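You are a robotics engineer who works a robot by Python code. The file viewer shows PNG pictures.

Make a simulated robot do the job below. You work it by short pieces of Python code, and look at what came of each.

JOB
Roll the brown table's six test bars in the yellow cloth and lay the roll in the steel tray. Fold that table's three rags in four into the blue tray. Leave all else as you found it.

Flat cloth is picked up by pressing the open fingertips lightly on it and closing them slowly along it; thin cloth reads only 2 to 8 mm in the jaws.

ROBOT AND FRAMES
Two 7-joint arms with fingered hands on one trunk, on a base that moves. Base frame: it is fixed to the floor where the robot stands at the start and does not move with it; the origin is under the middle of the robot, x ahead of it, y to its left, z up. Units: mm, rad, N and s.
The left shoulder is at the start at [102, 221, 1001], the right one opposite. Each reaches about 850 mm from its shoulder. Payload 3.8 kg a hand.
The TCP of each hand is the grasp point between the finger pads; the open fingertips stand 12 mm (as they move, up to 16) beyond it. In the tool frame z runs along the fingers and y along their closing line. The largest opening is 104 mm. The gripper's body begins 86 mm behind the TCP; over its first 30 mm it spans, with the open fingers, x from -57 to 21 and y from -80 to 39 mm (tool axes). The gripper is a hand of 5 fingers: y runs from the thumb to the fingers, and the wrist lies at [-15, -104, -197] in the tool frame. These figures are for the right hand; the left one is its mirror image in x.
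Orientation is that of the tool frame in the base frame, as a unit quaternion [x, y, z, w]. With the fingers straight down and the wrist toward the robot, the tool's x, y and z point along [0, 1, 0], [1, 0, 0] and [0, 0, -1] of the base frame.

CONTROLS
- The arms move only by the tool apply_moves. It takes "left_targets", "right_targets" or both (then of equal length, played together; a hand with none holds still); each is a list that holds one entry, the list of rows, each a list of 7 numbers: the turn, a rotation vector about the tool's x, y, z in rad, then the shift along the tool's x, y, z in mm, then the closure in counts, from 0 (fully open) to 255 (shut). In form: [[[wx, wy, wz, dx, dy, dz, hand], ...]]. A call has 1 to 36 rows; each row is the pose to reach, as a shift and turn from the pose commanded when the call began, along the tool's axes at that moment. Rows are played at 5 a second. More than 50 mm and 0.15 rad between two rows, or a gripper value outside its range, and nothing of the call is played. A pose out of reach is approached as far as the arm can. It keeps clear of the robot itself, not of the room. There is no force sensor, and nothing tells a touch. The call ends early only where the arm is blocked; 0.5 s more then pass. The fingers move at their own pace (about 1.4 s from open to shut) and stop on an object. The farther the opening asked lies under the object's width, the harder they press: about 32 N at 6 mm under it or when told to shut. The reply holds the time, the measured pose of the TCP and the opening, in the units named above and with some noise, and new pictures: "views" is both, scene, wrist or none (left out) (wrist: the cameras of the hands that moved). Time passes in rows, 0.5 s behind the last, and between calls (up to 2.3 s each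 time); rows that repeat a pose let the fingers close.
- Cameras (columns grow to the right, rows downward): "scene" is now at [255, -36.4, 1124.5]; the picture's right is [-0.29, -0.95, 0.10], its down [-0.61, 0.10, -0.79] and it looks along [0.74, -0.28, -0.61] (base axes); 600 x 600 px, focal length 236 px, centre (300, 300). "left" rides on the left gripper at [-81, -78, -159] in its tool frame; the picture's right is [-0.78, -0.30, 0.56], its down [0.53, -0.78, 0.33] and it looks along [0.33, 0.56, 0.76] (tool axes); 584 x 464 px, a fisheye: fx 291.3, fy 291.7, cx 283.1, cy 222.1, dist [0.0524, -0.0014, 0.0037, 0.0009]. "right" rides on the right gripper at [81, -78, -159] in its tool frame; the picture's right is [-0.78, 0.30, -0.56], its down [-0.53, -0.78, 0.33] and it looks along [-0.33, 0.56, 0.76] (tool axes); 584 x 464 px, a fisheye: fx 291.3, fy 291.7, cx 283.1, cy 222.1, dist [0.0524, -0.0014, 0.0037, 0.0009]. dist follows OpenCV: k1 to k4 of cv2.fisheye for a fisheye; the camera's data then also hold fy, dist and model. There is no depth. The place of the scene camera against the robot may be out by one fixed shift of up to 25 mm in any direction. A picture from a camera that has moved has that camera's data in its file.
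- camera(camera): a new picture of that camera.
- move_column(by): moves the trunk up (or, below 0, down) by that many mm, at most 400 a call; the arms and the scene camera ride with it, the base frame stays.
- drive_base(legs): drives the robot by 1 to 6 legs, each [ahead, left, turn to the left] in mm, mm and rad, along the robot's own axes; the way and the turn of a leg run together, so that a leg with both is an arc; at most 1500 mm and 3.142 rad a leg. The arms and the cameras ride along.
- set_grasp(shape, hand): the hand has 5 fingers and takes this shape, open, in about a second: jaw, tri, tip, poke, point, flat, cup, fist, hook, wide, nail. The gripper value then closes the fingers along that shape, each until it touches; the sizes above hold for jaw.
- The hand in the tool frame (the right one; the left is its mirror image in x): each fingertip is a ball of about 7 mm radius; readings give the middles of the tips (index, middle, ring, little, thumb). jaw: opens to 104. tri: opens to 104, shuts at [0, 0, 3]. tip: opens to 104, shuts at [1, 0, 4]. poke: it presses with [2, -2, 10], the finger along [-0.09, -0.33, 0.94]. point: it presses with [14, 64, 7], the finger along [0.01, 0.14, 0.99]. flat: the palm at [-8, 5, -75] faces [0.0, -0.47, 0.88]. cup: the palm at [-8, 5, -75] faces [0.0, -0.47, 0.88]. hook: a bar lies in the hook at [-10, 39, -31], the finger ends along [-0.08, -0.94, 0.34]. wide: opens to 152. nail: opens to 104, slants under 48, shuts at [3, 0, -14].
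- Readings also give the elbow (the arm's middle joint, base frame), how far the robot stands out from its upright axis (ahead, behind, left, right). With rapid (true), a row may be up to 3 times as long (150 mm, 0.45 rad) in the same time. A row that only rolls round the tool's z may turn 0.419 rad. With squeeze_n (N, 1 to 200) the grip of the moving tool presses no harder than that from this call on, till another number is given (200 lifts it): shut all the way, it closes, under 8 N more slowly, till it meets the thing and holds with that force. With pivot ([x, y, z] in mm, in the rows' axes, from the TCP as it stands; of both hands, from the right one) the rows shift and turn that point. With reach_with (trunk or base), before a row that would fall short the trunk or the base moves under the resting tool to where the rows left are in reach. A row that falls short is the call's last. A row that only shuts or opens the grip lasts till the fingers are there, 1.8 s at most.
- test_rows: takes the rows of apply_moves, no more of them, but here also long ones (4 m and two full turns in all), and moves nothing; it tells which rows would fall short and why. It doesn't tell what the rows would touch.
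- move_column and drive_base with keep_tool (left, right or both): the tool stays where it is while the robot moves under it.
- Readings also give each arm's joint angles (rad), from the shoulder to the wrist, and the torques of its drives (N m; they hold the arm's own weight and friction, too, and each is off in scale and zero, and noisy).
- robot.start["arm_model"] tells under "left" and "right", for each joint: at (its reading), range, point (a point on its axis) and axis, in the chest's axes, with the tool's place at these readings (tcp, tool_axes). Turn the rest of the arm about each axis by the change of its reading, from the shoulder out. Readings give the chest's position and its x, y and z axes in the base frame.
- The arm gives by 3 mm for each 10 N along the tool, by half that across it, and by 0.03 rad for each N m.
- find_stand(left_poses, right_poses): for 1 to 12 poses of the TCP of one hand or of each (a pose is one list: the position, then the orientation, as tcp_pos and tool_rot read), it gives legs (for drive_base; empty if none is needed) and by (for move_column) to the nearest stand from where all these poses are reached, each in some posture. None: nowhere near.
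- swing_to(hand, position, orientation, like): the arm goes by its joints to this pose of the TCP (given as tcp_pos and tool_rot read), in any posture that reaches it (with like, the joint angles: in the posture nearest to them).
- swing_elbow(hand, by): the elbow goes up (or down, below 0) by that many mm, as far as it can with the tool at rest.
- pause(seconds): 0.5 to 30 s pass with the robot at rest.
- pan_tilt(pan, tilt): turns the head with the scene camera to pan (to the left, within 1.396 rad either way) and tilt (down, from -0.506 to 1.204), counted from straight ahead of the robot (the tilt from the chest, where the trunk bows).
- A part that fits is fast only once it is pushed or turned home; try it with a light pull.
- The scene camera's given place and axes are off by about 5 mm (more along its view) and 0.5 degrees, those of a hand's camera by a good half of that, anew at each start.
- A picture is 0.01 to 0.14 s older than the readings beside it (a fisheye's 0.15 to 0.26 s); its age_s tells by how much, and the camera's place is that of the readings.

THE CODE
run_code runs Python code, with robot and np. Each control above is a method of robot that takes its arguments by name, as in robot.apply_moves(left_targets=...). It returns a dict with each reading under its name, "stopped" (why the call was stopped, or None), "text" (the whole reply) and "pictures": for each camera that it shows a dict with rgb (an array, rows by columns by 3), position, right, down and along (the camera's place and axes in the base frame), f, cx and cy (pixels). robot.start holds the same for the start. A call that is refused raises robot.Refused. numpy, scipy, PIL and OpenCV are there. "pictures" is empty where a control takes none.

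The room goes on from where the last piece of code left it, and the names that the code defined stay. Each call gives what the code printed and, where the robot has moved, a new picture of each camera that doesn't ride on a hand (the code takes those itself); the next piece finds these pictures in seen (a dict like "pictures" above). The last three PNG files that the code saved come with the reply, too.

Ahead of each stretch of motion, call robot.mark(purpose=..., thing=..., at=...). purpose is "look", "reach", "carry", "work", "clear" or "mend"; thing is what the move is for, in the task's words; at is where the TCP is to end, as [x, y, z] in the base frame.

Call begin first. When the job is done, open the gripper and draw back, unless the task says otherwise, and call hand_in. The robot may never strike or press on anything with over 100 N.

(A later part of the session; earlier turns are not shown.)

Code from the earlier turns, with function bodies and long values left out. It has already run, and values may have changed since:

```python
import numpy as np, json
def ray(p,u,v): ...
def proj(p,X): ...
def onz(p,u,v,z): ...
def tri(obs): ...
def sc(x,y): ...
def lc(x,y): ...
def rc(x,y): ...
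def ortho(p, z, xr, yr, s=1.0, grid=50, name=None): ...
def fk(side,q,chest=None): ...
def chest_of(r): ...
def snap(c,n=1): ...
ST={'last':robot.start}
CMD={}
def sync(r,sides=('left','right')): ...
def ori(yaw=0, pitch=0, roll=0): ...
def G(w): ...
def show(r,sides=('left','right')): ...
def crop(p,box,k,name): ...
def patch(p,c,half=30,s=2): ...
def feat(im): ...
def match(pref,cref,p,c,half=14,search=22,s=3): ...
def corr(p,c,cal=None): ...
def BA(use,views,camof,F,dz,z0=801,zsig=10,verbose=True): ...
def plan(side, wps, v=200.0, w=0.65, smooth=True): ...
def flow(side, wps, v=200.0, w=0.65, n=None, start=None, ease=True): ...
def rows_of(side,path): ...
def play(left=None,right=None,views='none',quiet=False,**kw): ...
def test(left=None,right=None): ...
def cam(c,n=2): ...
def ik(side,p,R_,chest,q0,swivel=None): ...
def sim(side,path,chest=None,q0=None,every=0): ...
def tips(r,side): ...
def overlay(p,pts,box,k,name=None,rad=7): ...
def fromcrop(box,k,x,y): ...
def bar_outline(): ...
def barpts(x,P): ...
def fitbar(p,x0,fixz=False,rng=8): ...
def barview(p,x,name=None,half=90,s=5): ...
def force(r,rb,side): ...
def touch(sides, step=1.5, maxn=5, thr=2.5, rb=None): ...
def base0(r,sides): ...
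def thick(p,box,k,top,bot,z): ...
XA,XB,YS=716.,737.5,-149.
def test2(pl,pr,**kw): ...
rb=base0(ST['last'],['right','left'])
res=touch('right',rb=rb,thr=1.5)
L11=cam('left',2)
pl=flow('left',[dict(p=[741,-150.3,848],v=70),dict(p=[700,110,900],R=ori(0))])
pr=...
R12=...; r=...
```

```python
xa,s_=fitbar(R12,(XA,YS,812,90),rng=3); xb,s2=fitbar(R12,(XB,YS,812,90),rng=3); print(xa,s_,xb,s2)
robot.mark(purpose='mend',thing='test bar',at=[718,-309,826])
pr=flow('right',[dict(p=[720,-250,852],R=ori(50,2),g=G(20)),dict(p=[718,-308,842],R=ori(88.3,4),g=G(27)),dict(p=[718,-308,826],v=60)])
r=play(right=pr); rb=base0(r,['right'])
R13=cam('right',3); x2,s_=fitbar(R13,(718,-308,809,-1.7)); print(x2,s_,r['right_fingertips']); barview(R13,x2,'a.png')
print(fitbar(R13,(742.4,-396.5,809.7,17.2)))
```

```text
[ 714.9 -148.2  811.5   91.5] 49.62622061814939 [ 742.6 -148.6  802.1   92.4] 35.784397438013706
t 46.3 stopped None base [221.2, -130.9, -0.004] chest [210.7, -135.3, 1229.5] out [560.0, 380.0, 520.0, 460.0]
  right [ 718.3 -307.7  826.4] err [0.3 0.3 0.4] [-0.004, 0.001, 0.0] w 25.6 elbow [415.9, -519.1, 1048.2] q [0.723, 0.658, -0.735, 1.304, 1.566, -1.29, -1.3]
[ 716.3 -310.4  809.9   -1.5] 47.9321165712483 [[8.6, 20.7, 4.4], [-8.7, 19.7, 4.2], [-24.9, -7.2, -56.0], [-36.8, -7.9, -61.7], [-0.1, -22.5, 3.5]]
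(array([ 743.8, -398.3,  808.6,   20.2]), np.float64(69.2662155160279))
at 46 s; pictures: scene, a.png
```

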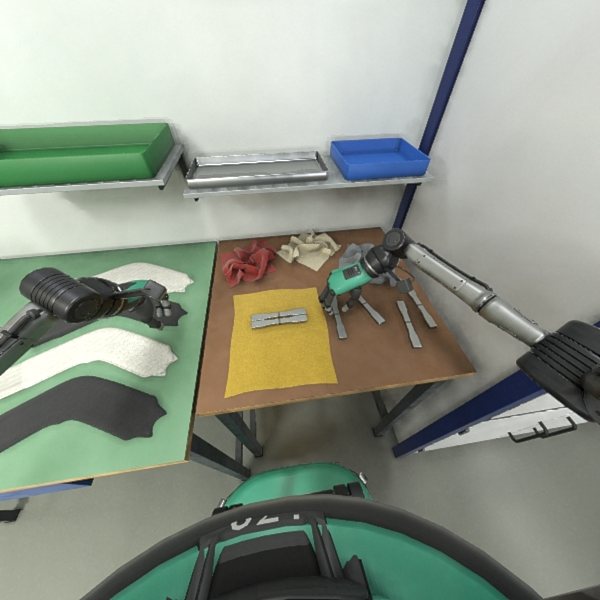

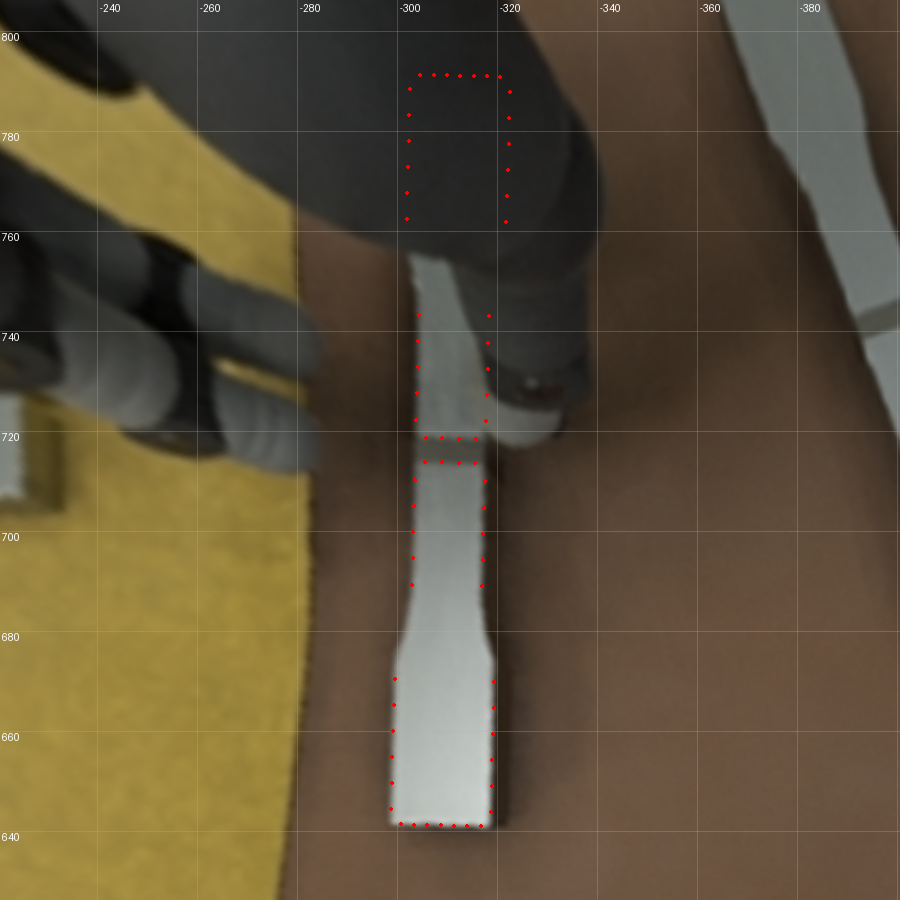

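```python
robot.mark(purpose='reach',thing='test bar',at=[716,-310,807])
r=play(right=plan('right',[dict(p=[716.1,-310.4,816],R=ori(88.5,4),v=50),dict(p=[716.1,-310.4,806],v=25)]))
print(force(r,rb,'right'),r['right_fingertips'])
res=touch('right',rb=rb,thr=3.0); print(res,ST['last']['right_tcp_pos'])
r=play(right=plan('right',[dict(g=G(0.5),n=1,hold=2)]),squeeze_n=9); print(force(r,rb,'right'),r['right_fingertips'])
R14=cam('right',2); overlay(R14,tips(r,'right')[[0,1,4]],(150,170,400,400),5,'a.png')
```

```text
t 47.4 stopped None base [221.2, -130.9, -0.004] chest [209.3, -134.9, 1229.7] out [560.0, 380.0, 520.0, 460.0]
  right [ 716.4 -310.1  809. ] err [0.3 0.3 3. ] [-0.0, -0.001, 0.004] w 26.2 elbow [414.1, -515.9, 1043.1] q [0.705, 0.644, -0.738, 1.267, 1.56, -1.271, -1.339]
(4.304088756884096, 0.5453012380286212) [[8.6, 20.7, 4.4], [-8.7, 19.7, 4.2], [-24.9, -7.2, -56.0], [-36.8, -7.9, -61.7], [-0.1, -22.5, 3.5]]
   right z 806.0 F 4.3 +- 0.5 give 2.6 -> 5.0
{'right': np.float64(807.4870489991745)} [716.4, -310.1, 809.0]
t 49.1 stopped None base [221.2, -130.9, -0.004] chest [209.4, -135.0, 1229.6] out [560.0, 380.0, 520.0, 460.0]
  right [ 716.7 -310.8  809.3] err [ 0.6 -0.4  3.3] [0.004, -0.001, -0.004] w 5.5 elbow [415.1, -516.1, 1044.0] q [0.71, 0.644, -0.74, 1.265, 1.557, -1.276, -1.342]
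(3.1446437504358316, 0.5480546189043907) [[8.2, 6.5, 5.9], [-9.5, 8.1, 2.1], [-25.0, -7.0, -59.9], [-35.9, -8.0, -66.1], [0.7, -17.1, 3.9]]
at 49 s; pictures: scene, a.png
```

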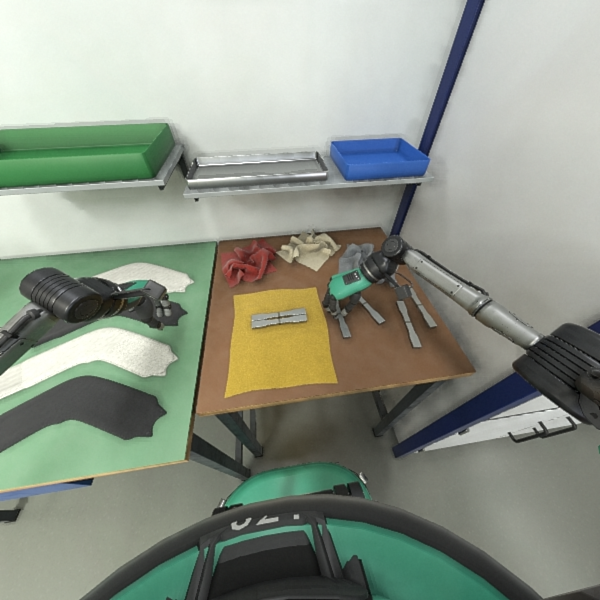

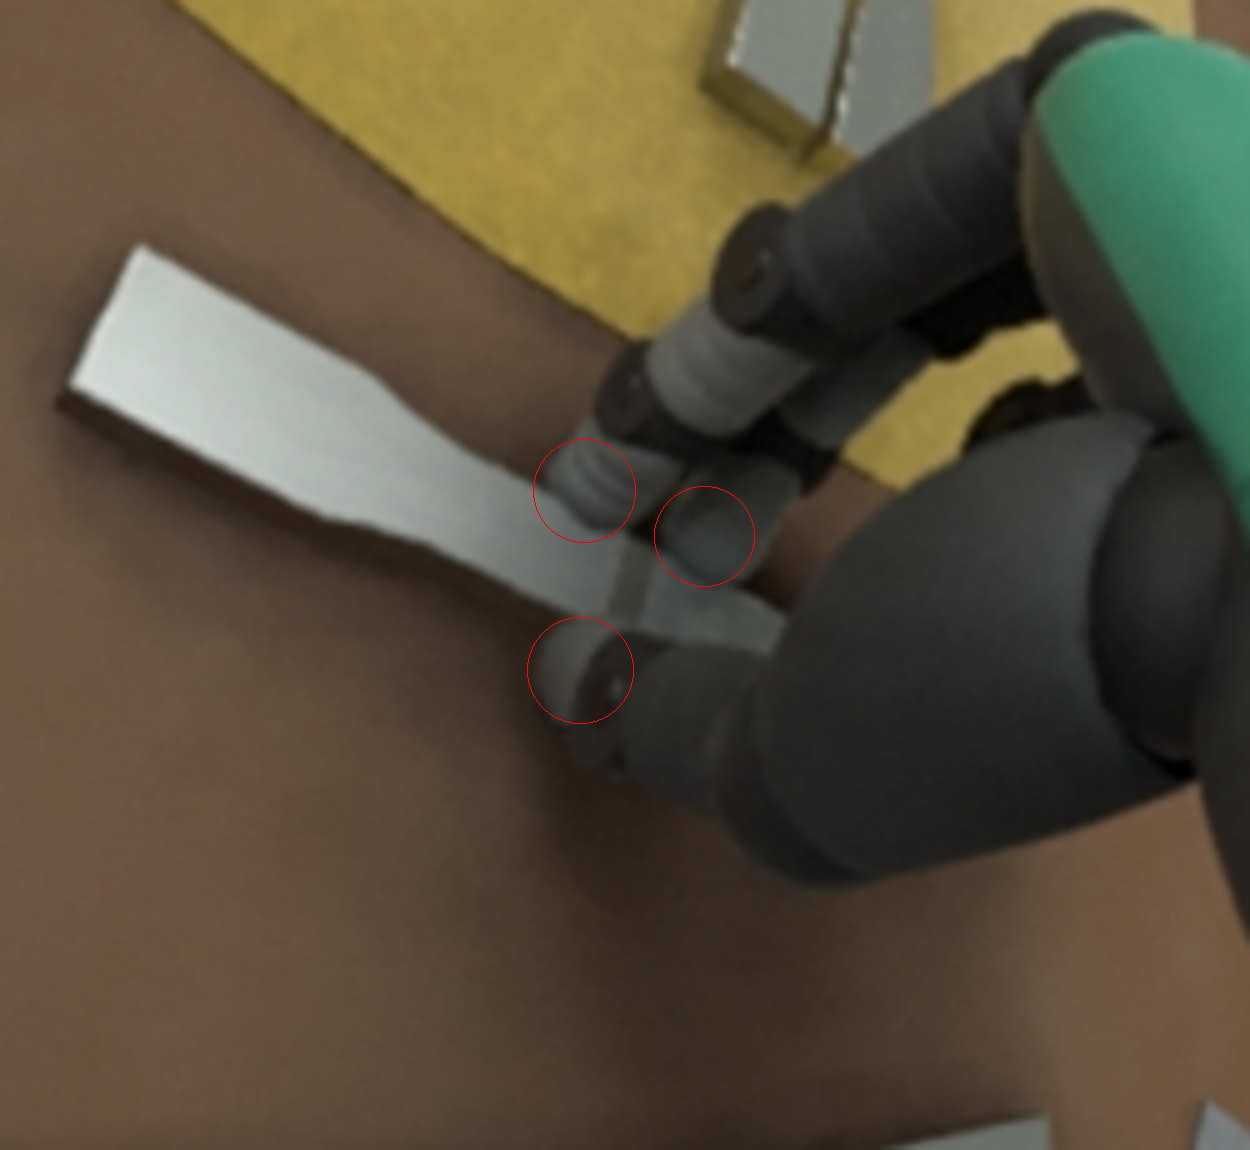

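```python
def gap(r,sd):
    f=np.array(r[sd+'_fingertips']); return (f[0,1]+f[1,1])/2-f[4,1]-14
robot.mark(purpose='carry',thing='test bar',at=[XA,YS,836])
r=play(right=plan('right',[dict(p=[716.1,-310.4,826],v=45)])); print(gap(r,'right'),r['right_fingertips'])
if gap(r,'right')>8:
    f=np.array(r['right_fingertips']); off=((f[0,1]+f[1,1])/2+f[4,1])/2
    pr=flow('right',[dict(p=[720,-240,858],R=ori(45,4)),dict(p=[715-off,YS-5,852],R=ori(-1,4)),dict(p=[715-off,YS,836],v=60)])
    r=play(right=pr); print(r['right_fingertips']); rb=base0(r,['right'])
    L15=cam('left',3);R15=cam('right',3)
    xr,s_=fitbar(R15,(*(np.array(r['right_tcp_pos'])+[off,0,0]),91),rng=3); print('right held',xr,xr[:3]-r['right_tcp_pos'],s_)
    crop(R15,(100,150,380,380),4,'a.png');crop(L15,(400,80,584,260),5,'b.png')
```

```text
t 50.0 stopped None base [221.2, -130.9, -0.004] chest [210.5, -135.1, 1229.2] out [560.0, 380.0, 520.0, 470.0]
  right [ 716.3 -309.9  826.1] err [0.2 0.5 0.1] [-0.0, -0.001, -0.006] w 5.3 elbow [415.1, -522.9, 1051.1] q [0.73, 0.675, -0.756, 1.314, 1.585, -1.281, -1.306]
10.850000000000001 [[9.8, 6.9, 4.4], [-8.8, 8.6, 4.1], [-25.6, -4.5, -66.3], [-37.3, -6.3, -69.2], [0.7, -17.1, 3.9]]
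t 53.3 stopped None base [221.2, -130.9, -0.004] chest [210.6, -135.1, 1229.4] out [550.0, 380.0, 520.0, 360.0]
  right [ 719.2 -148.7  835.7] err [-0.5  0.3 -0.3] [-0.002, -0.001, -0.005] w 6.3 elbow [389.9, -411.2, 975.0] q [0.506, 0.264, -0.873, 1.728, -0.056, -1.358, 0.922]
[[7.7, 6.7, 4.8], [-8.9, 7.8, 2.7], [-25.9, -4.5, -65.0], [-36.7, -5.6, -69.5], [-0.2, -16.2, 3.5]]
right held [ 713.9 -148.8  835.7   91.7] [-5.3 -0.1 -0. ] 29.74061575163885
at 53 s; pictures: scene, a.png, b.png
```

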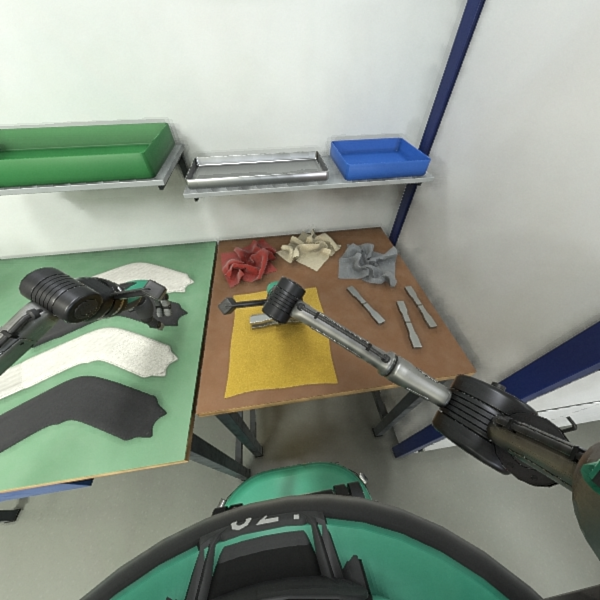

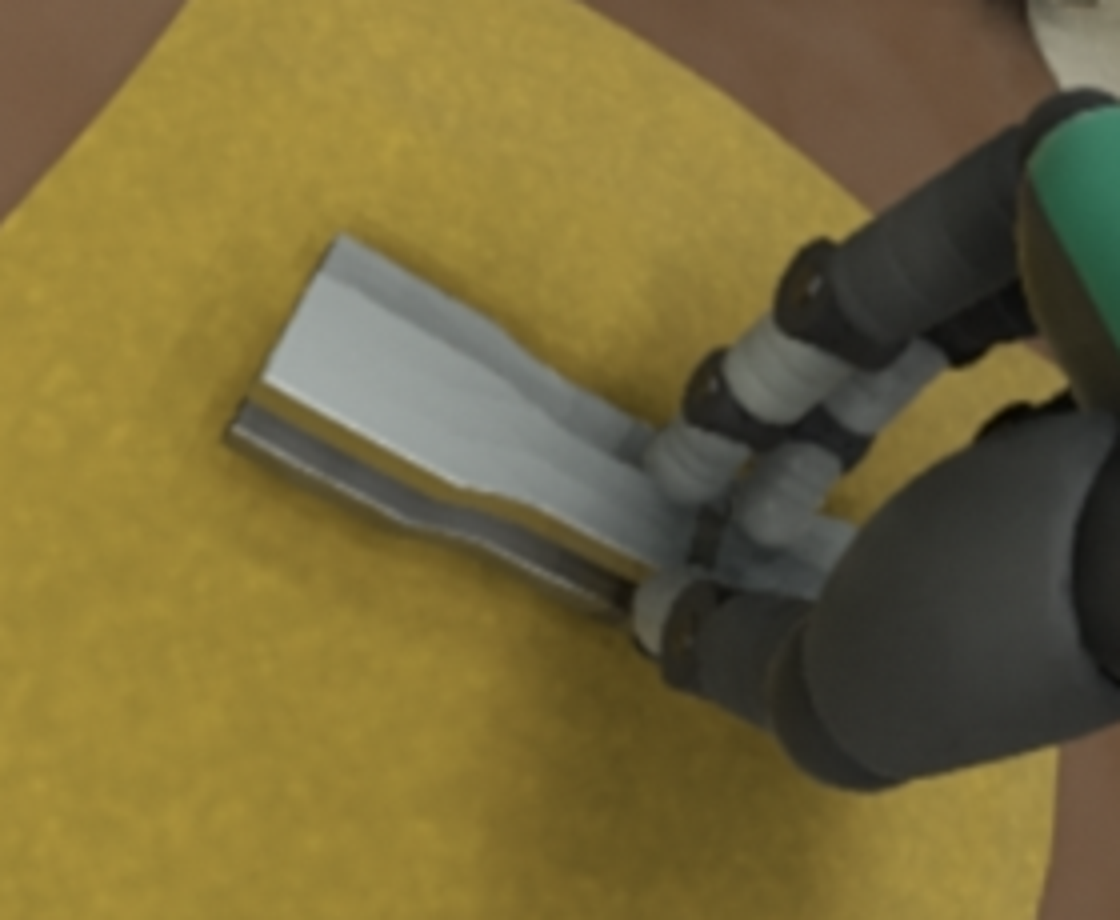

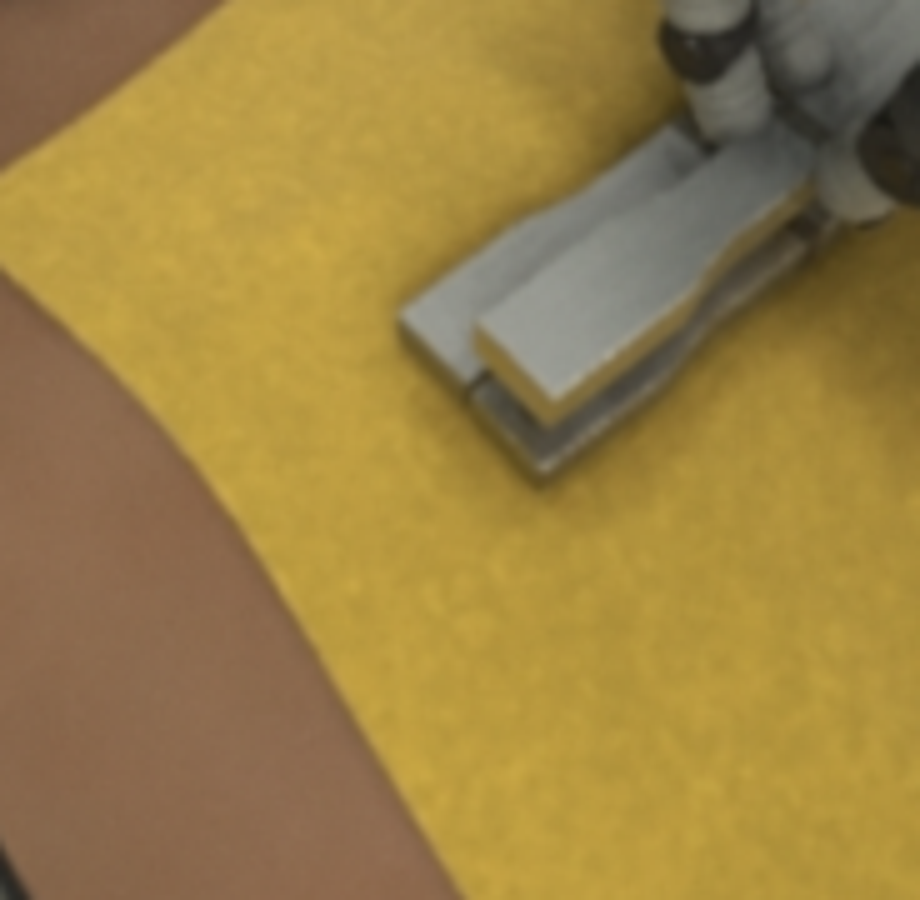

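```python
r=play(right=plan('right',[dict(p=[720.3,-148.2,824],R=ori(-1.2,4),v=50),dict(p=[720.3,-148.2,819.3],v=20)]))
res=touch('right',rb=rb,thr=1.2,maxn=2); print(res,ST['last']['right_tcp_pos'])
robot.mark(purpose='clear',thing='test bar',at=[XA,YS,845])
p=CMD['right'][0]
pr=plan('right',[dict(p=p+[0,0,1],g=G(27),n=1),dict(p=p+[0,0,3],n=2)])
pr+=flow('right',[dict(p=p+[0,0,28],v=70),dict(p=[735,-290,865],R=ori(55,4)),dict(p=[743,-398,850],R=ori(110.2,4)),dict(p=[743,-398,826],v=70)],start=pr[-1])
robot.mark(purpose='reach',thing='test bar',at=[743,-398,807])
r=play(right=pr); rb=base0(r,['right'])
R16=cam('right',3); x3,s_=fitbar(R16,(743.8,-398.3,809,20.2)); print(x3,s_,r['right_fingertips']); barview(R16,x3,'a.png')
L16=cam('left',3);crop(L16,(400,60,584,240),5,'b.png')
```

```text
t 54.2 stopped None base [221.2, -130.9, -0.004] chest [210.0, -135.1, 1229.5] out [550.0, 380.0, 520.0, 360.0]
  right [ 720.4 -147.6  822. ] err [0.1 0.6 2.7] [-0.005, -0.001, 0.002] w 5.3 elbow [387.1, -408.2, 972.9] q [0.496, 0.255, -0.88, 1.689, -0.077, -1.325, 0.941]
   right z 819.3 F 3.6 +- 0.5 give 3.0 -> 4.5
{'right': np.float64(820.6617035459777)} [720.4, -147.6, 822.0]
t 59.2 stopped None base [221.2, -130.9, -0.004] chest [210.7, -135.0, 1229.3] out [620.0, 380.0, 520.0, 430.0]
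  right [ 742.7 -397.5  826.3] err [-0.3  0.5  0.3] [-0.003, -0.003, 0.002] w 27.9 elbow [476.1, -483.1, 1090.0] q [1.014, 0.518, -0.806, 0.681, 1.597, -1.658, -1.946]
[ 743.6 -399.   809.7   20.2] 48.055038249216636 [[8.8, 21.4, 3.2], [-9.0, 18.8, 4.4], [-24.6, -6.3, -56.7], [-36.6, -8.1, -62.1], [0.8, -21.5, 3.8]]
at 59 s; pictures: scene, a.png, b.png
```

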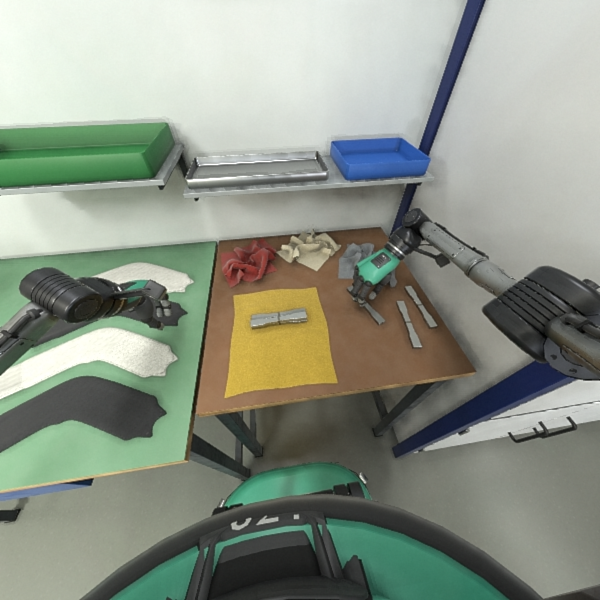

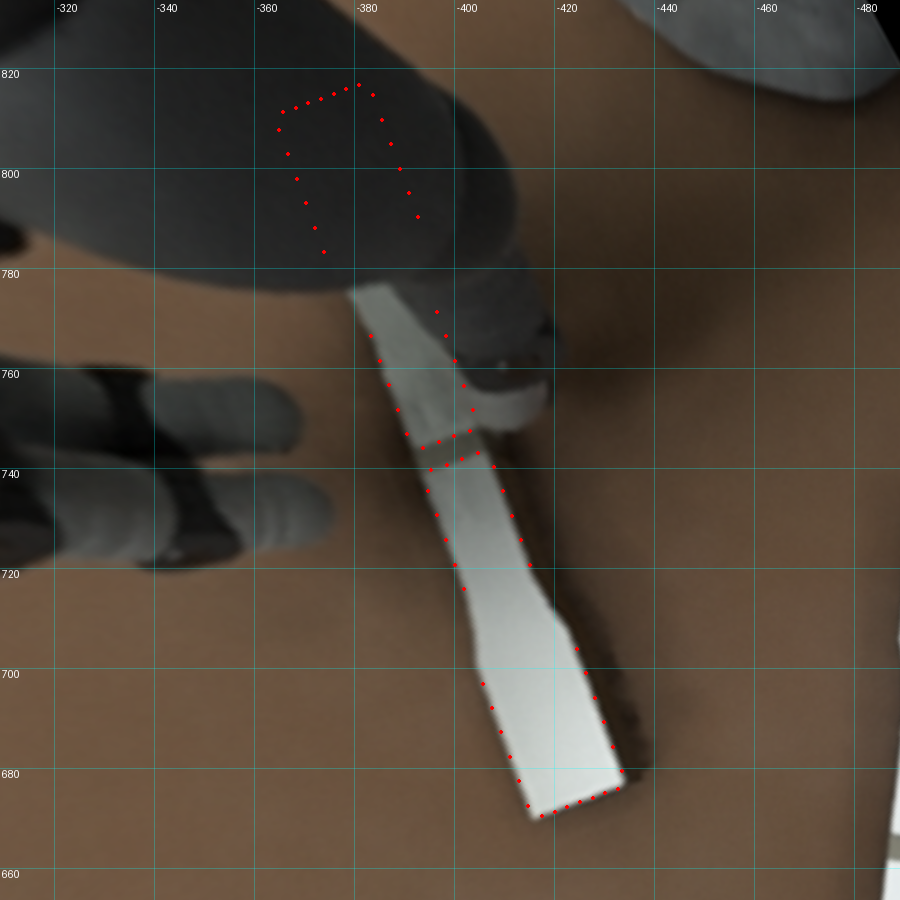

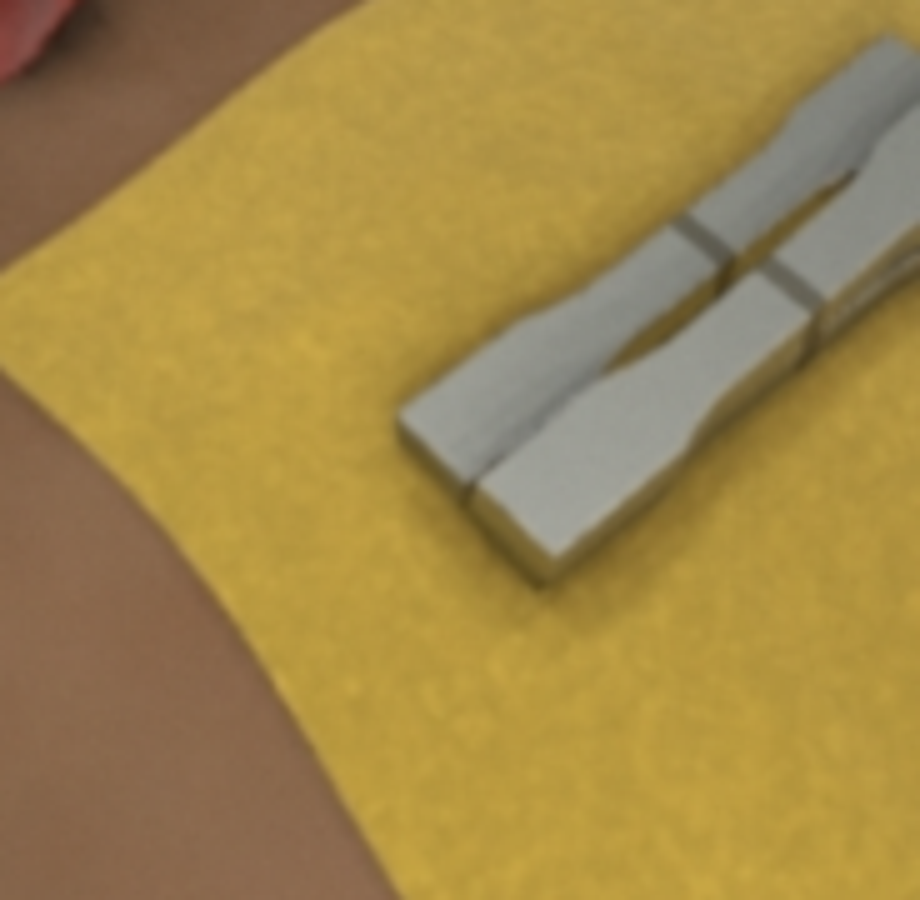

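```python
def grab_bar(x,yaw,rb):
    r=play(right=plan('right',[dict(p=[x[0]-0.2,x[1]-0.2,816],R=ori(yaw,4),v=50),dict(p=[x[0]-0.2,x[1]-0.2,x[2]-3.6],v=25)]),quiet=True)
    res=touch('right',rb=rb,thr=3.0); print(res,ST['last']['right_tcp_pos'])
    r=play(right=plan('right',[dict(g=G(0.5),n=1,hold=2)]),squeeze_n=9,quiet=True); print(gap(r,'right'),r['right_fingertips'])
    if gap(r,'right')<8: return None
    robot.mark(purpose='carry',thing='test bar',at=[727,YS,840])
    r=play(right=plan('right',[dict(p=[x[0]-0.2,x[1]-0.2,828],v=45)]),quiet=True); print(gap(r,'right'),r['right_fingertips'])
    if gap(r,'right')<8: return None
    f=np.array(r['right_fingertips']); return ((f[0,1]+f[1,1])/2+f[4,1])/2
off=grab_bar(x3,110.2,rb)
if off is not None:
    pr=flow('right',[dict(p=[742,-300,865],R=ori(55,4)),dict(p=[742-off,YS-5,862],R=ori(0,4)),dict(p=[742-off,YS,850],v=60)])
    r=play(right=pr); print(r['right_fingertips']); rb=base0(r,['right'])
    L17=cam('left',3);R17=cam('right',3)
    xr,s_=fitbar(R17,(*(np.array(r['right_tcp_pos'])+[off,0,0]),91),rng=3); print('right held',xr,xr[:3]-r['right_tcp_pos'],s_)
    xa,s_=fitbar(R17,(716,YS,820,93),rng=3); print('A2',xa,s_)
    barview(R17,xa,'a.png');crop(L17,(400,60,584,240),5,'b.png')
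```

```text
right z 806.1 F 3.0 +- 0.6 give 2.4 -> 3.8
{'right': np.float64(807.2474865955762)} [744.0, -398.9, 808.8]
11.05 [[9.3, 9.0, 4.0], [-8.9, 9.5, 3.7], [-24.8, -6.1, -63.0], [-34.9, -7.3, -68.3], [0.3, -15.8, 3.0]]
11.05 [[9.3, 9.0, 4.0], [-8.9, 9.5, 3.7], [-24.9, -4.7, -65.0], [-36.7, -5.7, -69.5], [0.3, -15.8, 3.0]]
t 66.9 stopped None base [221.2, -130.9, -0.004] chest [211.0, -135.4, 1228.9] out [570.0, 380.0, 520.0, 360.0]
  right [ 745.  -148.3  850. ] err [-0.3  0.7  0. ] [0.005, -0.0, 0.003] w 7.8 elbow [416.0, -411.0, 990.9] q [0.616, 0.267, -0.897, 1.66, 0.037, -1.351, 0.918]
[[9.3, 9.0, 4.0], [-8.9, 9.5, 3.7], [-24.9, -4.7, -65.0], [-36.7, -5.7, -69.5], [-0.7, -15.0, 2.6]]
right held [ 741.5 -148.5  849.1   90. ] [-3.5 -0.2 -0.9] 33.39054941311855
A2 [ 714.9 -146.8  821.7   93.6] 57.359449867487
at 67 s; pictures: scene, a.png, b.png
```

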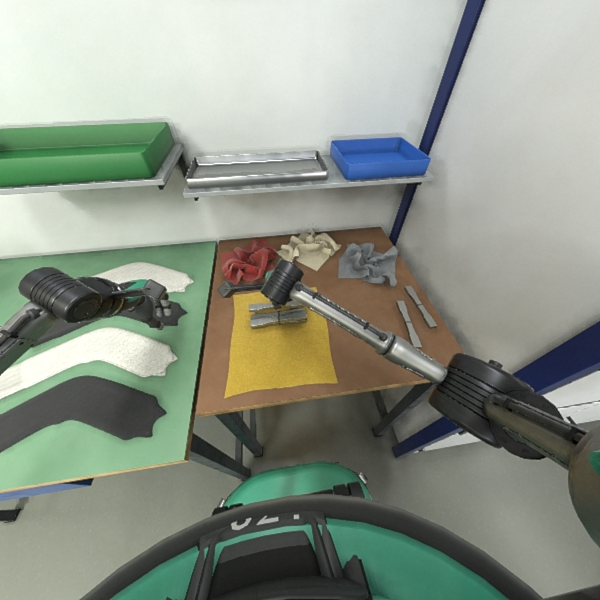

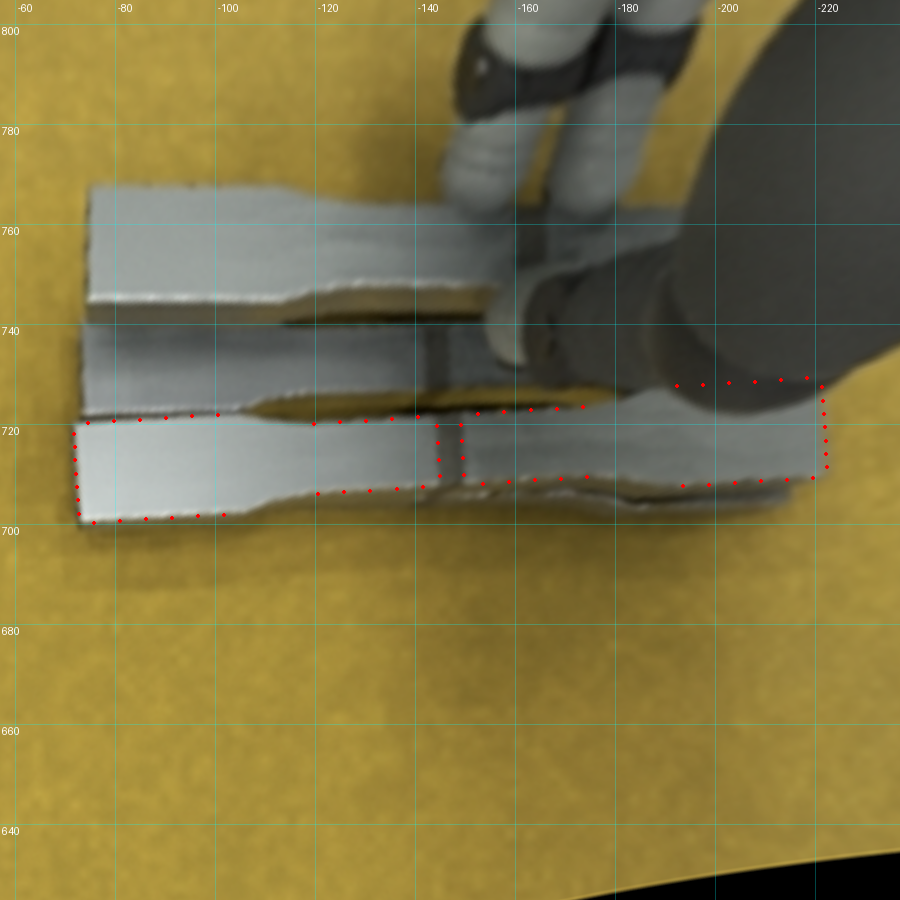

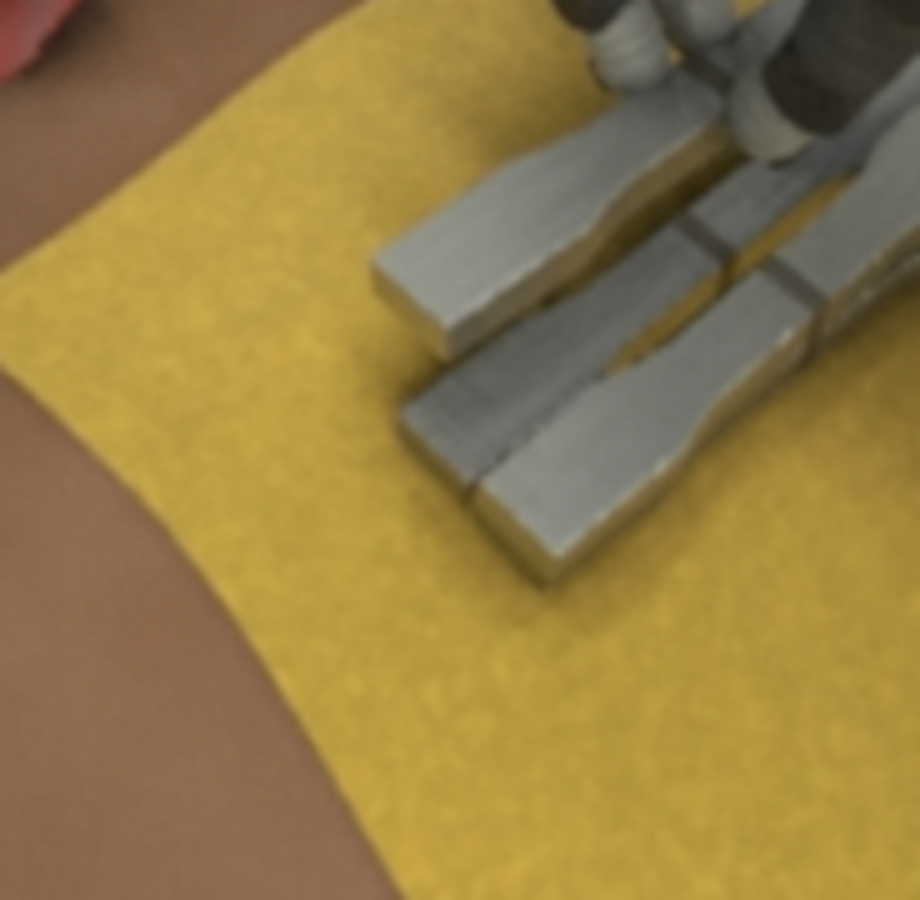

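```python
r=play(right=plan('right',[dict(p=[740.7,-147.8,838],R=ori(2.8,2),v=50),dict(p=[740.7,-147.8,830.5],v=25)]),quiet=True); print(force(r,rb,'right'),r['right_tcp_pos'])
p=np.array([740.7,-147.8,max(830.5,r['right_tcp_pos'][2])])
robot.mark(purpose='clear',thing='test bar',at=[740,-148,860])
pr=plan('right',[dict(p=p+[0,0,0.8],g=G(26),n=1),dict(p=p+[0,0,3],n=2)])
pr+=flow('right',[dict(p=p+[0,0,26],v=70),dict(p=[700,-350,868],R=ori(-45,4)),dict(p=[665,-490,850],R=ori(-97,4)),dict(p=[664,-492,826],v=70)],start=pr[-1])
test(right=pr); sim('right',pr,every=3)
```

```text
(0.9309576972636745, 0.563408648826449) [740.6, -147.3, 831.0]
right every row is in reach
right fingertips at the last pose, as now bent (base frame): [[672.0, -502.0, 823.0], [654.0, -500.0, 823.0], [641.0, -479.0, 891.0], [629.0, -477.0, 896.0], [666.0, -477.0, 822.0]]
0 [ 740.7 -147.8  831.8] elbow [ 413.5 -413.4  989.5] [0.61, 0.27, -0.9, 1.63, 0.08, -1.3, 0.87] 0.0
3 [ 740.7 -147.8  850.7] elbow [ 417.7 -414.3  992.6] [0.62, 0.28, -0.89, 1.66, 0.1, -1.35, 0.86] 0.0
6 [ 731.7 -194.1  863.6] elbow [ 405.6 -421.6  986.3] [0.57, 0.3, -0.84, 1.76, -0.04, -1.54, 1.07] 0.0
9 [ 707.9 -313.4  867.7] elbow [ 367.7 -471.5  983.4] [0.43, 0.47, -0.68, 1.92, -0.09, -1.71, 1.26] 0.0
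12 [ 689.  -396.8  866.8] elbow [ 350.  -486.1  982.9] [0.36, 0.51, -0.53, 1.92, -0.14, -1.86, 1.45] 0.0
15 [ 671.6 -466.4  859.5] elbow [ 344.6 -487.6  981.5] [0.33, 0.5, -0.39, 1.83, -0.17, -1.99, 1.62] 0.0
18 [ 664.4 -491.2  842.3] elbow [ 346.5 -415.1  955.6] [0.31, 0.22, -0.13, 1.68, -0.51, -1.99, 1.56] 0.0
right end elbow [ 342.6 -413.5  953.9] wrist [ 663.5 -373.1 1015.5] q [0.29, 0.21, -0.13, 1.65, -0.51, -1.95, 1.59] worst 0.0 min-y elbow [ 344.2 -489.2  982.3]
at 68 s; pictures: scene
```

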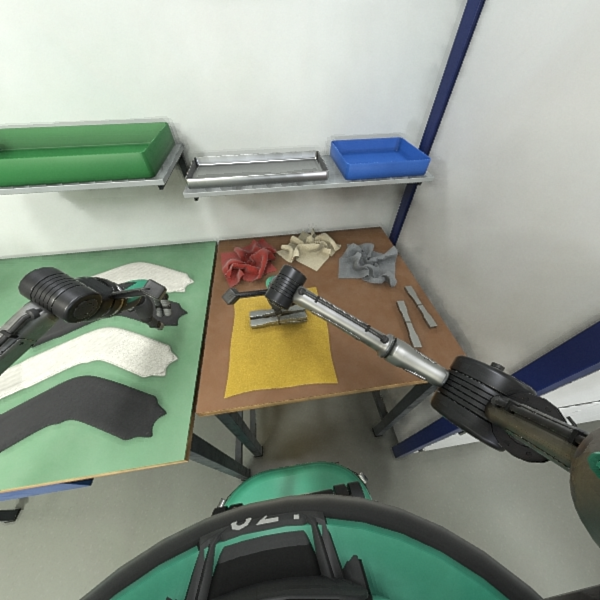

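```python
r=play(right=pr); rb=base0(r,['right'])
R18=cam('right',3); x4,s_=fitbar(R18,(664,-492,809,-7)); print(x4,s_,r['right_fingertips']); barview(R18,x4,'a.png')
print(fitbar(R18,(717,-552,809,1)))
L18=cam('left',3);crop(L18,(400,60,584,240),5,'b.png')
```

```text
t 72.4 stopped None base [221.2, -131.0, -0.004] chest [210.8, -135.2, 1229.1] out [530.0, 380.0, 520.0, 420.0]
  right [ 664.2 -491.8  825.6] err [ 0.2  0.2 -0.4] [-0.003, -0.004, -0.002] w 25.5 elbow [343.0, -418.0, 955.0] q [0.295, 0.229, -0.147, 1.649, -0.487, -1.962, 1.6]
[ 662.  -490.6  806.7   -6.3] 39.55075365797974 [[7.3, 19.1, 3.6], [-9.1, 20.0, 4.0], [-24.9, -6.8, -55.7], [-36.7, -7.5, -62.4], [0.3, -21.0, 3.2]]
(array([ 714.8, -549.3,  806.7,    2.4]), np.float64(45.99041642169183))
at 72 s; pictures: scene, a.png, b.png
```

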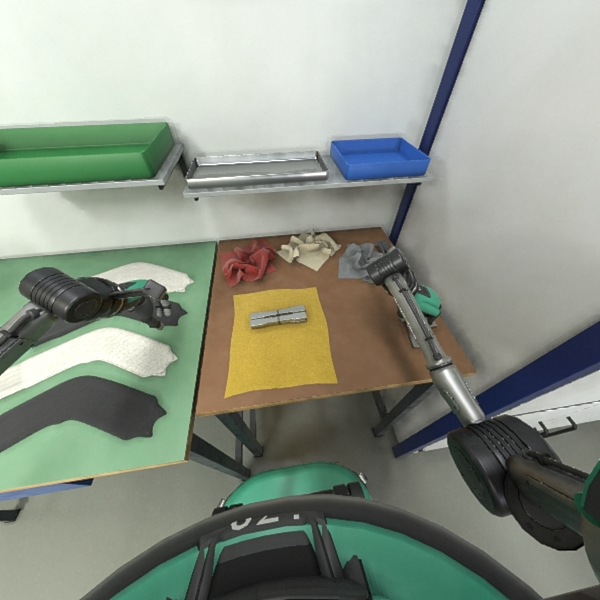

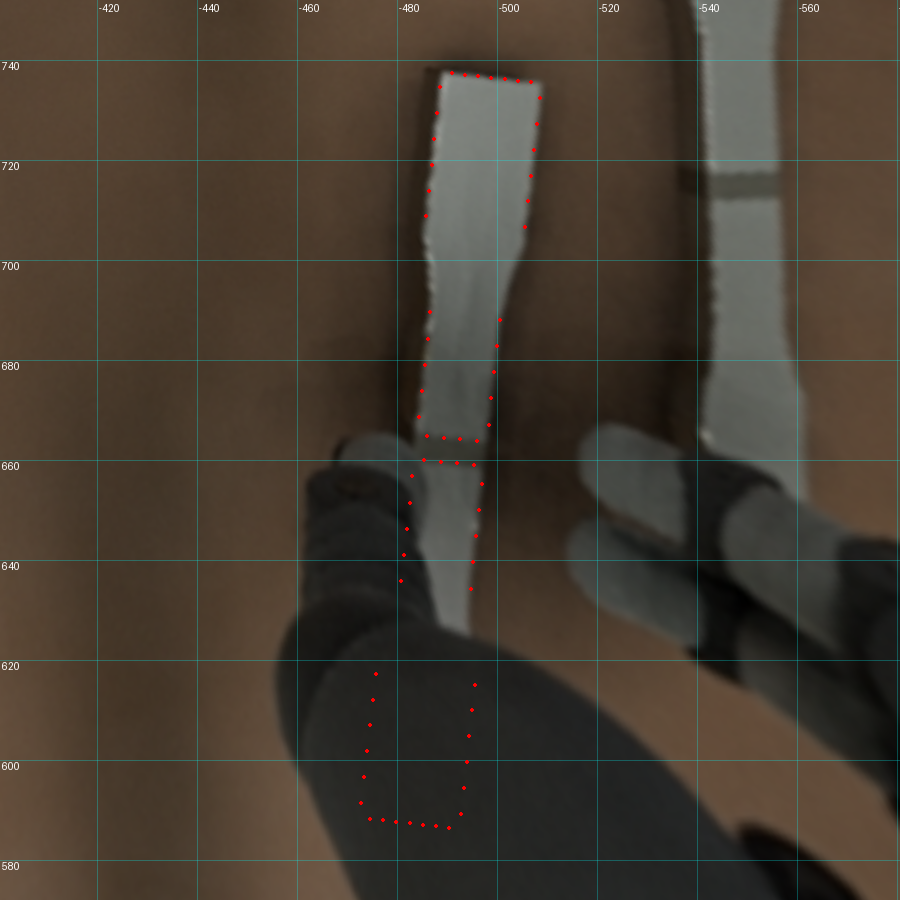

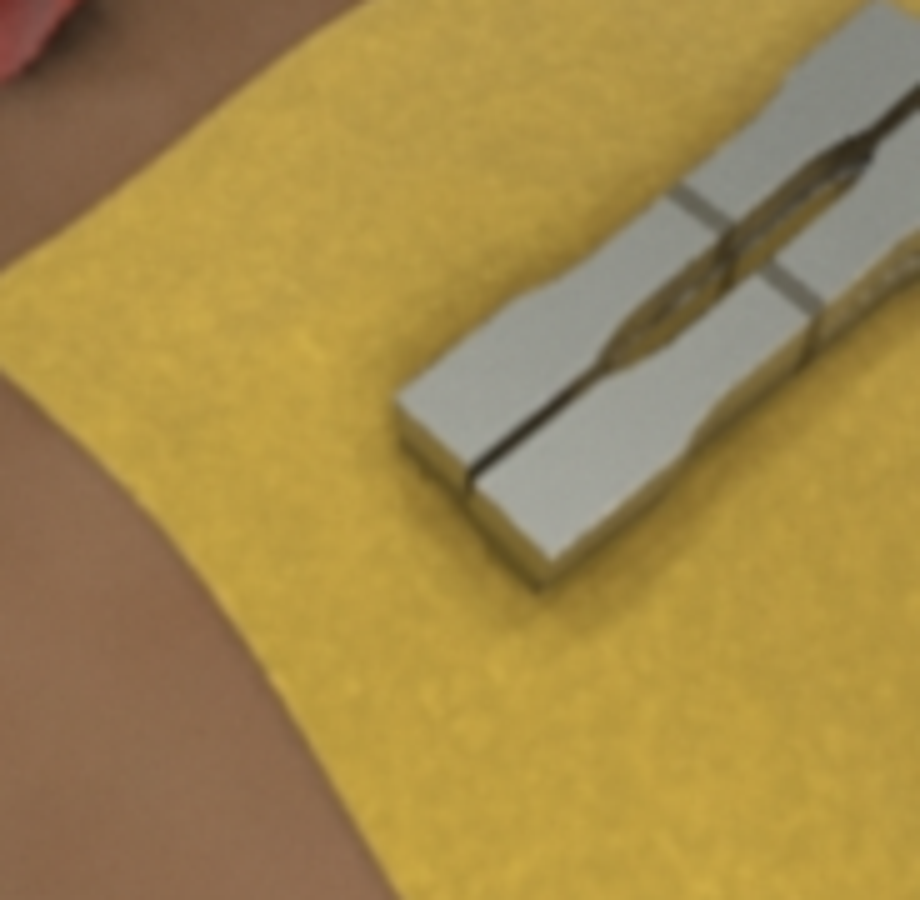

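```python
robot.mark(purpose='reach',thing='test bar',at=[662,-491,805])
off=grab_bar(x4,-96.3,rb)
if off is not None:
    pr=flow('right',[dict(p=[690,-370,866],R=ori(-50,4)),dict(p=[715-off,YS-8,866],R=ori(2,4)),dict(p=[715-off,-147.8,848],v=60)])
    r=play(right=pr); print(r['right_fingertips']); rb=base0(r,['right'])
    L19=cam('left',3);R19=cam('right',3)
    xr,s_=fitbar(R19,(*(np.array(r['right_tcp_pos'])+[off,0,0]),92),rng=3); print('right held',xr,xr[:3]-r['right_tcp_pos'],s_)
    barview(R19,xr,'a.png');crop(L19,(400,60,584,240),5,'b.png')
```

```text
right z 803.1 F 9.3 +- 0.6 give 6.6 -> 11.4
{'right': np.float64(806.483819124322)} [662.8, -489.5, 809.3]
10.55 [[8.7, 7.5, 3.8], [-9.3, 7.4, 3.9], [-25.1, -6.9, -60.8], [-36.2, -8.7, -68.1], [-1.0, -17.1, 2.8]]
10.8 [[9.7, 9.4, 3.7], [-8.9, 7.6, 4.9], [-24.9, -4.7, -65.6], [-36.9, -6.3, -69.6], [-0.9, -16.3, 3.4]]
t 80.0 stopped None base [221.2, -130.9, -0.004] chest [210.9, -135.2, 1229.7] out [550.0, 380.0, 520.0, 360.0]
  right [ 718.4 -147.8  848. ] err [-0.5  0.   0. ] [-0.004, -0.004, -0.001] w 5.9 elbow [378.1, -398.2, 966.0] q [0.449, 0.215, -0.782, 1.761, -0.077, -1.361, 0.785]
[[8.2, 7.9, 4.3], [-9.3, 8.4, 4.5], [-25.9, -3.9, -64.8], [-37.1, -5.6, -70.3], [-0.9, -16.3, 3.4]]
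right held [ 714.4 -148.3  848.4   92.1] [-4.  -0.5  0.4] 29.339721533619315
at 80 s; pictures: scene, a.png, b.png
```

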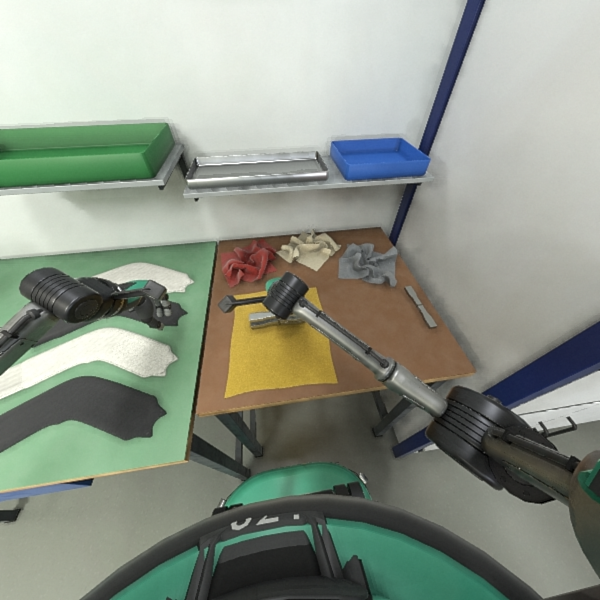

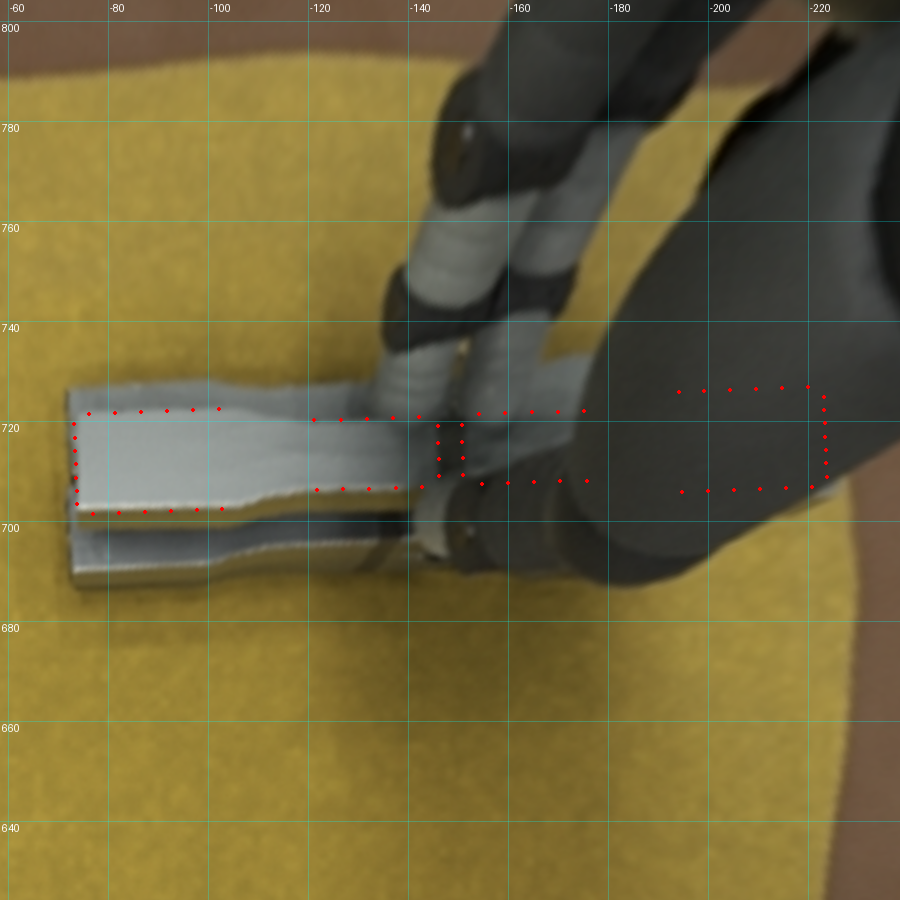

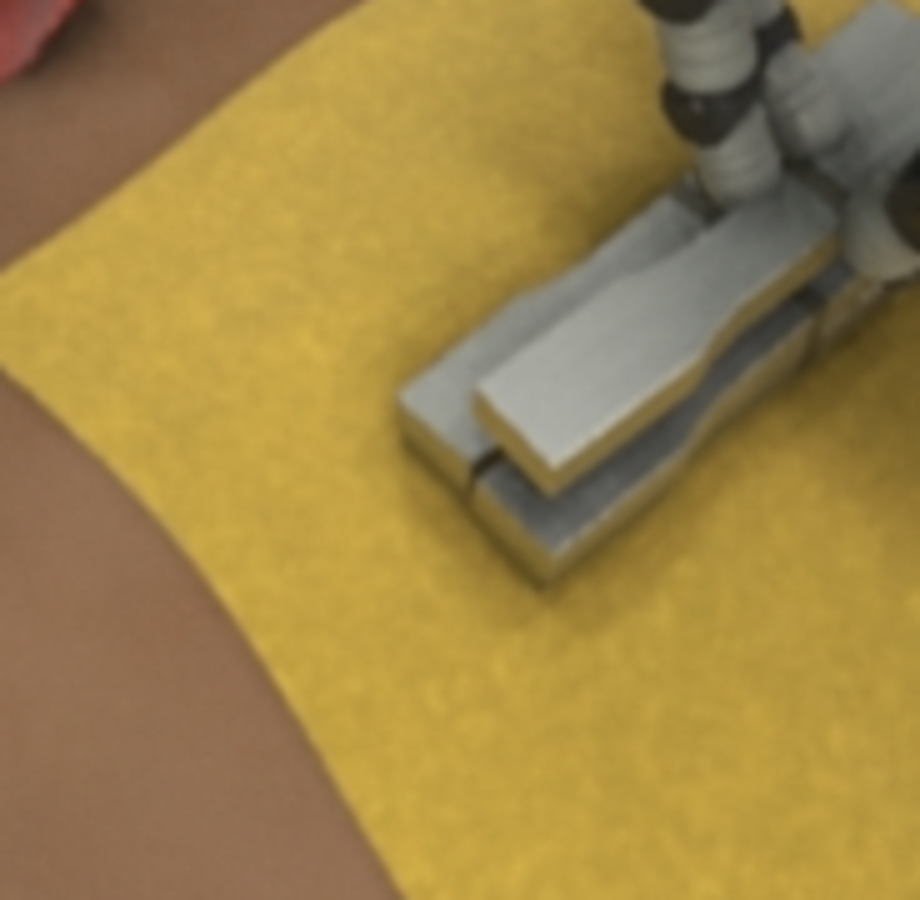

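```python
r=play(right=plan('right',[dict(p=[719.2,-147.3,837],R=ori(2.3,4),v=50),dict(p=[719.2,-147.3,830],v=20)]),quiet=True)
res=touch('right',rb=rb,thr=1.0,maxn=2); print(res,ST['last']['right_tcp_pos'])
robot.mark(purpose='clear',thing='test bar',at=[719,-147,860])
p=np.array([719.2,-147.3,ST['last']['right_tcp_pos'][2]])
pr=plan('right',[dict(p=p,g=G(27),n=1),dict(p=p+[0,0,3],n=2)])
pr+=flow('right',[dict(p=p+[0,0,26],v=70),dict(p=[715,-380,862],R=ori(-45,4)),dict(p=[715,-546,845],R=ori(-87.6,4)),dict(p=[715,-549,826],v=60)],start=pr[-1])
t=test(right=pr); sim('right',pr)
if 'fall short' not in t[0]['text']:
    robot.mark(purpose='reach',thing='test bar',at=[715,-549,807])
    r=play(right=pr); rb=base0(r,['right'])
    R20=cam('right',3); x5,s_=fitbar(R20,(715,-549.5,809,2.4)); print(x5,s_,r['right_fingertips']); barview(R20,x5,'a.png')
    L20=cam('left',3);crop(L20,(400,60,584,240),5,'b.png')
```

```text
right z 830.0 F 3.1 +- 0.5 give 1.8 -> 3.5
{'right': np.float64(831.05240723333)} [719.8, -147.0, 831.8]
right every row is in reach
right fingertips at the last pose, as now bent (base frame): [[724.0, -558.0, 823.0], [707.0, -557.0, 823.0], [689.0, -541.0, 891.0], [678.0, -540.0, 896.0], [714.0, -533.0, 822.0]]
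right end elbow [ 368.8 -455.1  978. ] wrist [ 695.1 -431.8 1015.5] q [0.4, 0.36, -0.15, 1.48, -0.33, -1.76, 1.49] worst 0.2 min-y elbow [ 348.2 -465.5  973.4]
t 85.3 stopped None base [221.2, -130.9, -0.004] chest [210.8, -135.2, 1229.4] out [530.0, 380.0, 520.0, 480.0]
  right [ 715.2 -548.8  825.6] err [ 0.2  0.2 -0.4] [0.002, -0.001, 0.002] w 25.3 elbow [369.0, -459.9, 980.0] q [0.408, 0.379, -0.168, 1.478, -0.309, -1.77, 1.503]
[ 713.9 -549.5  807.7    2.4] 40.55179496102331 [[8.1, 20.5, 4.0], [-7.6, 20.4, 3.8], [-24.7, -6.7, -55.3], [-36.9, -9.0, -62.5], [-0.9, -22.1, 3.6]]
at 85 s; pictures: scene, a.png, b.png
```

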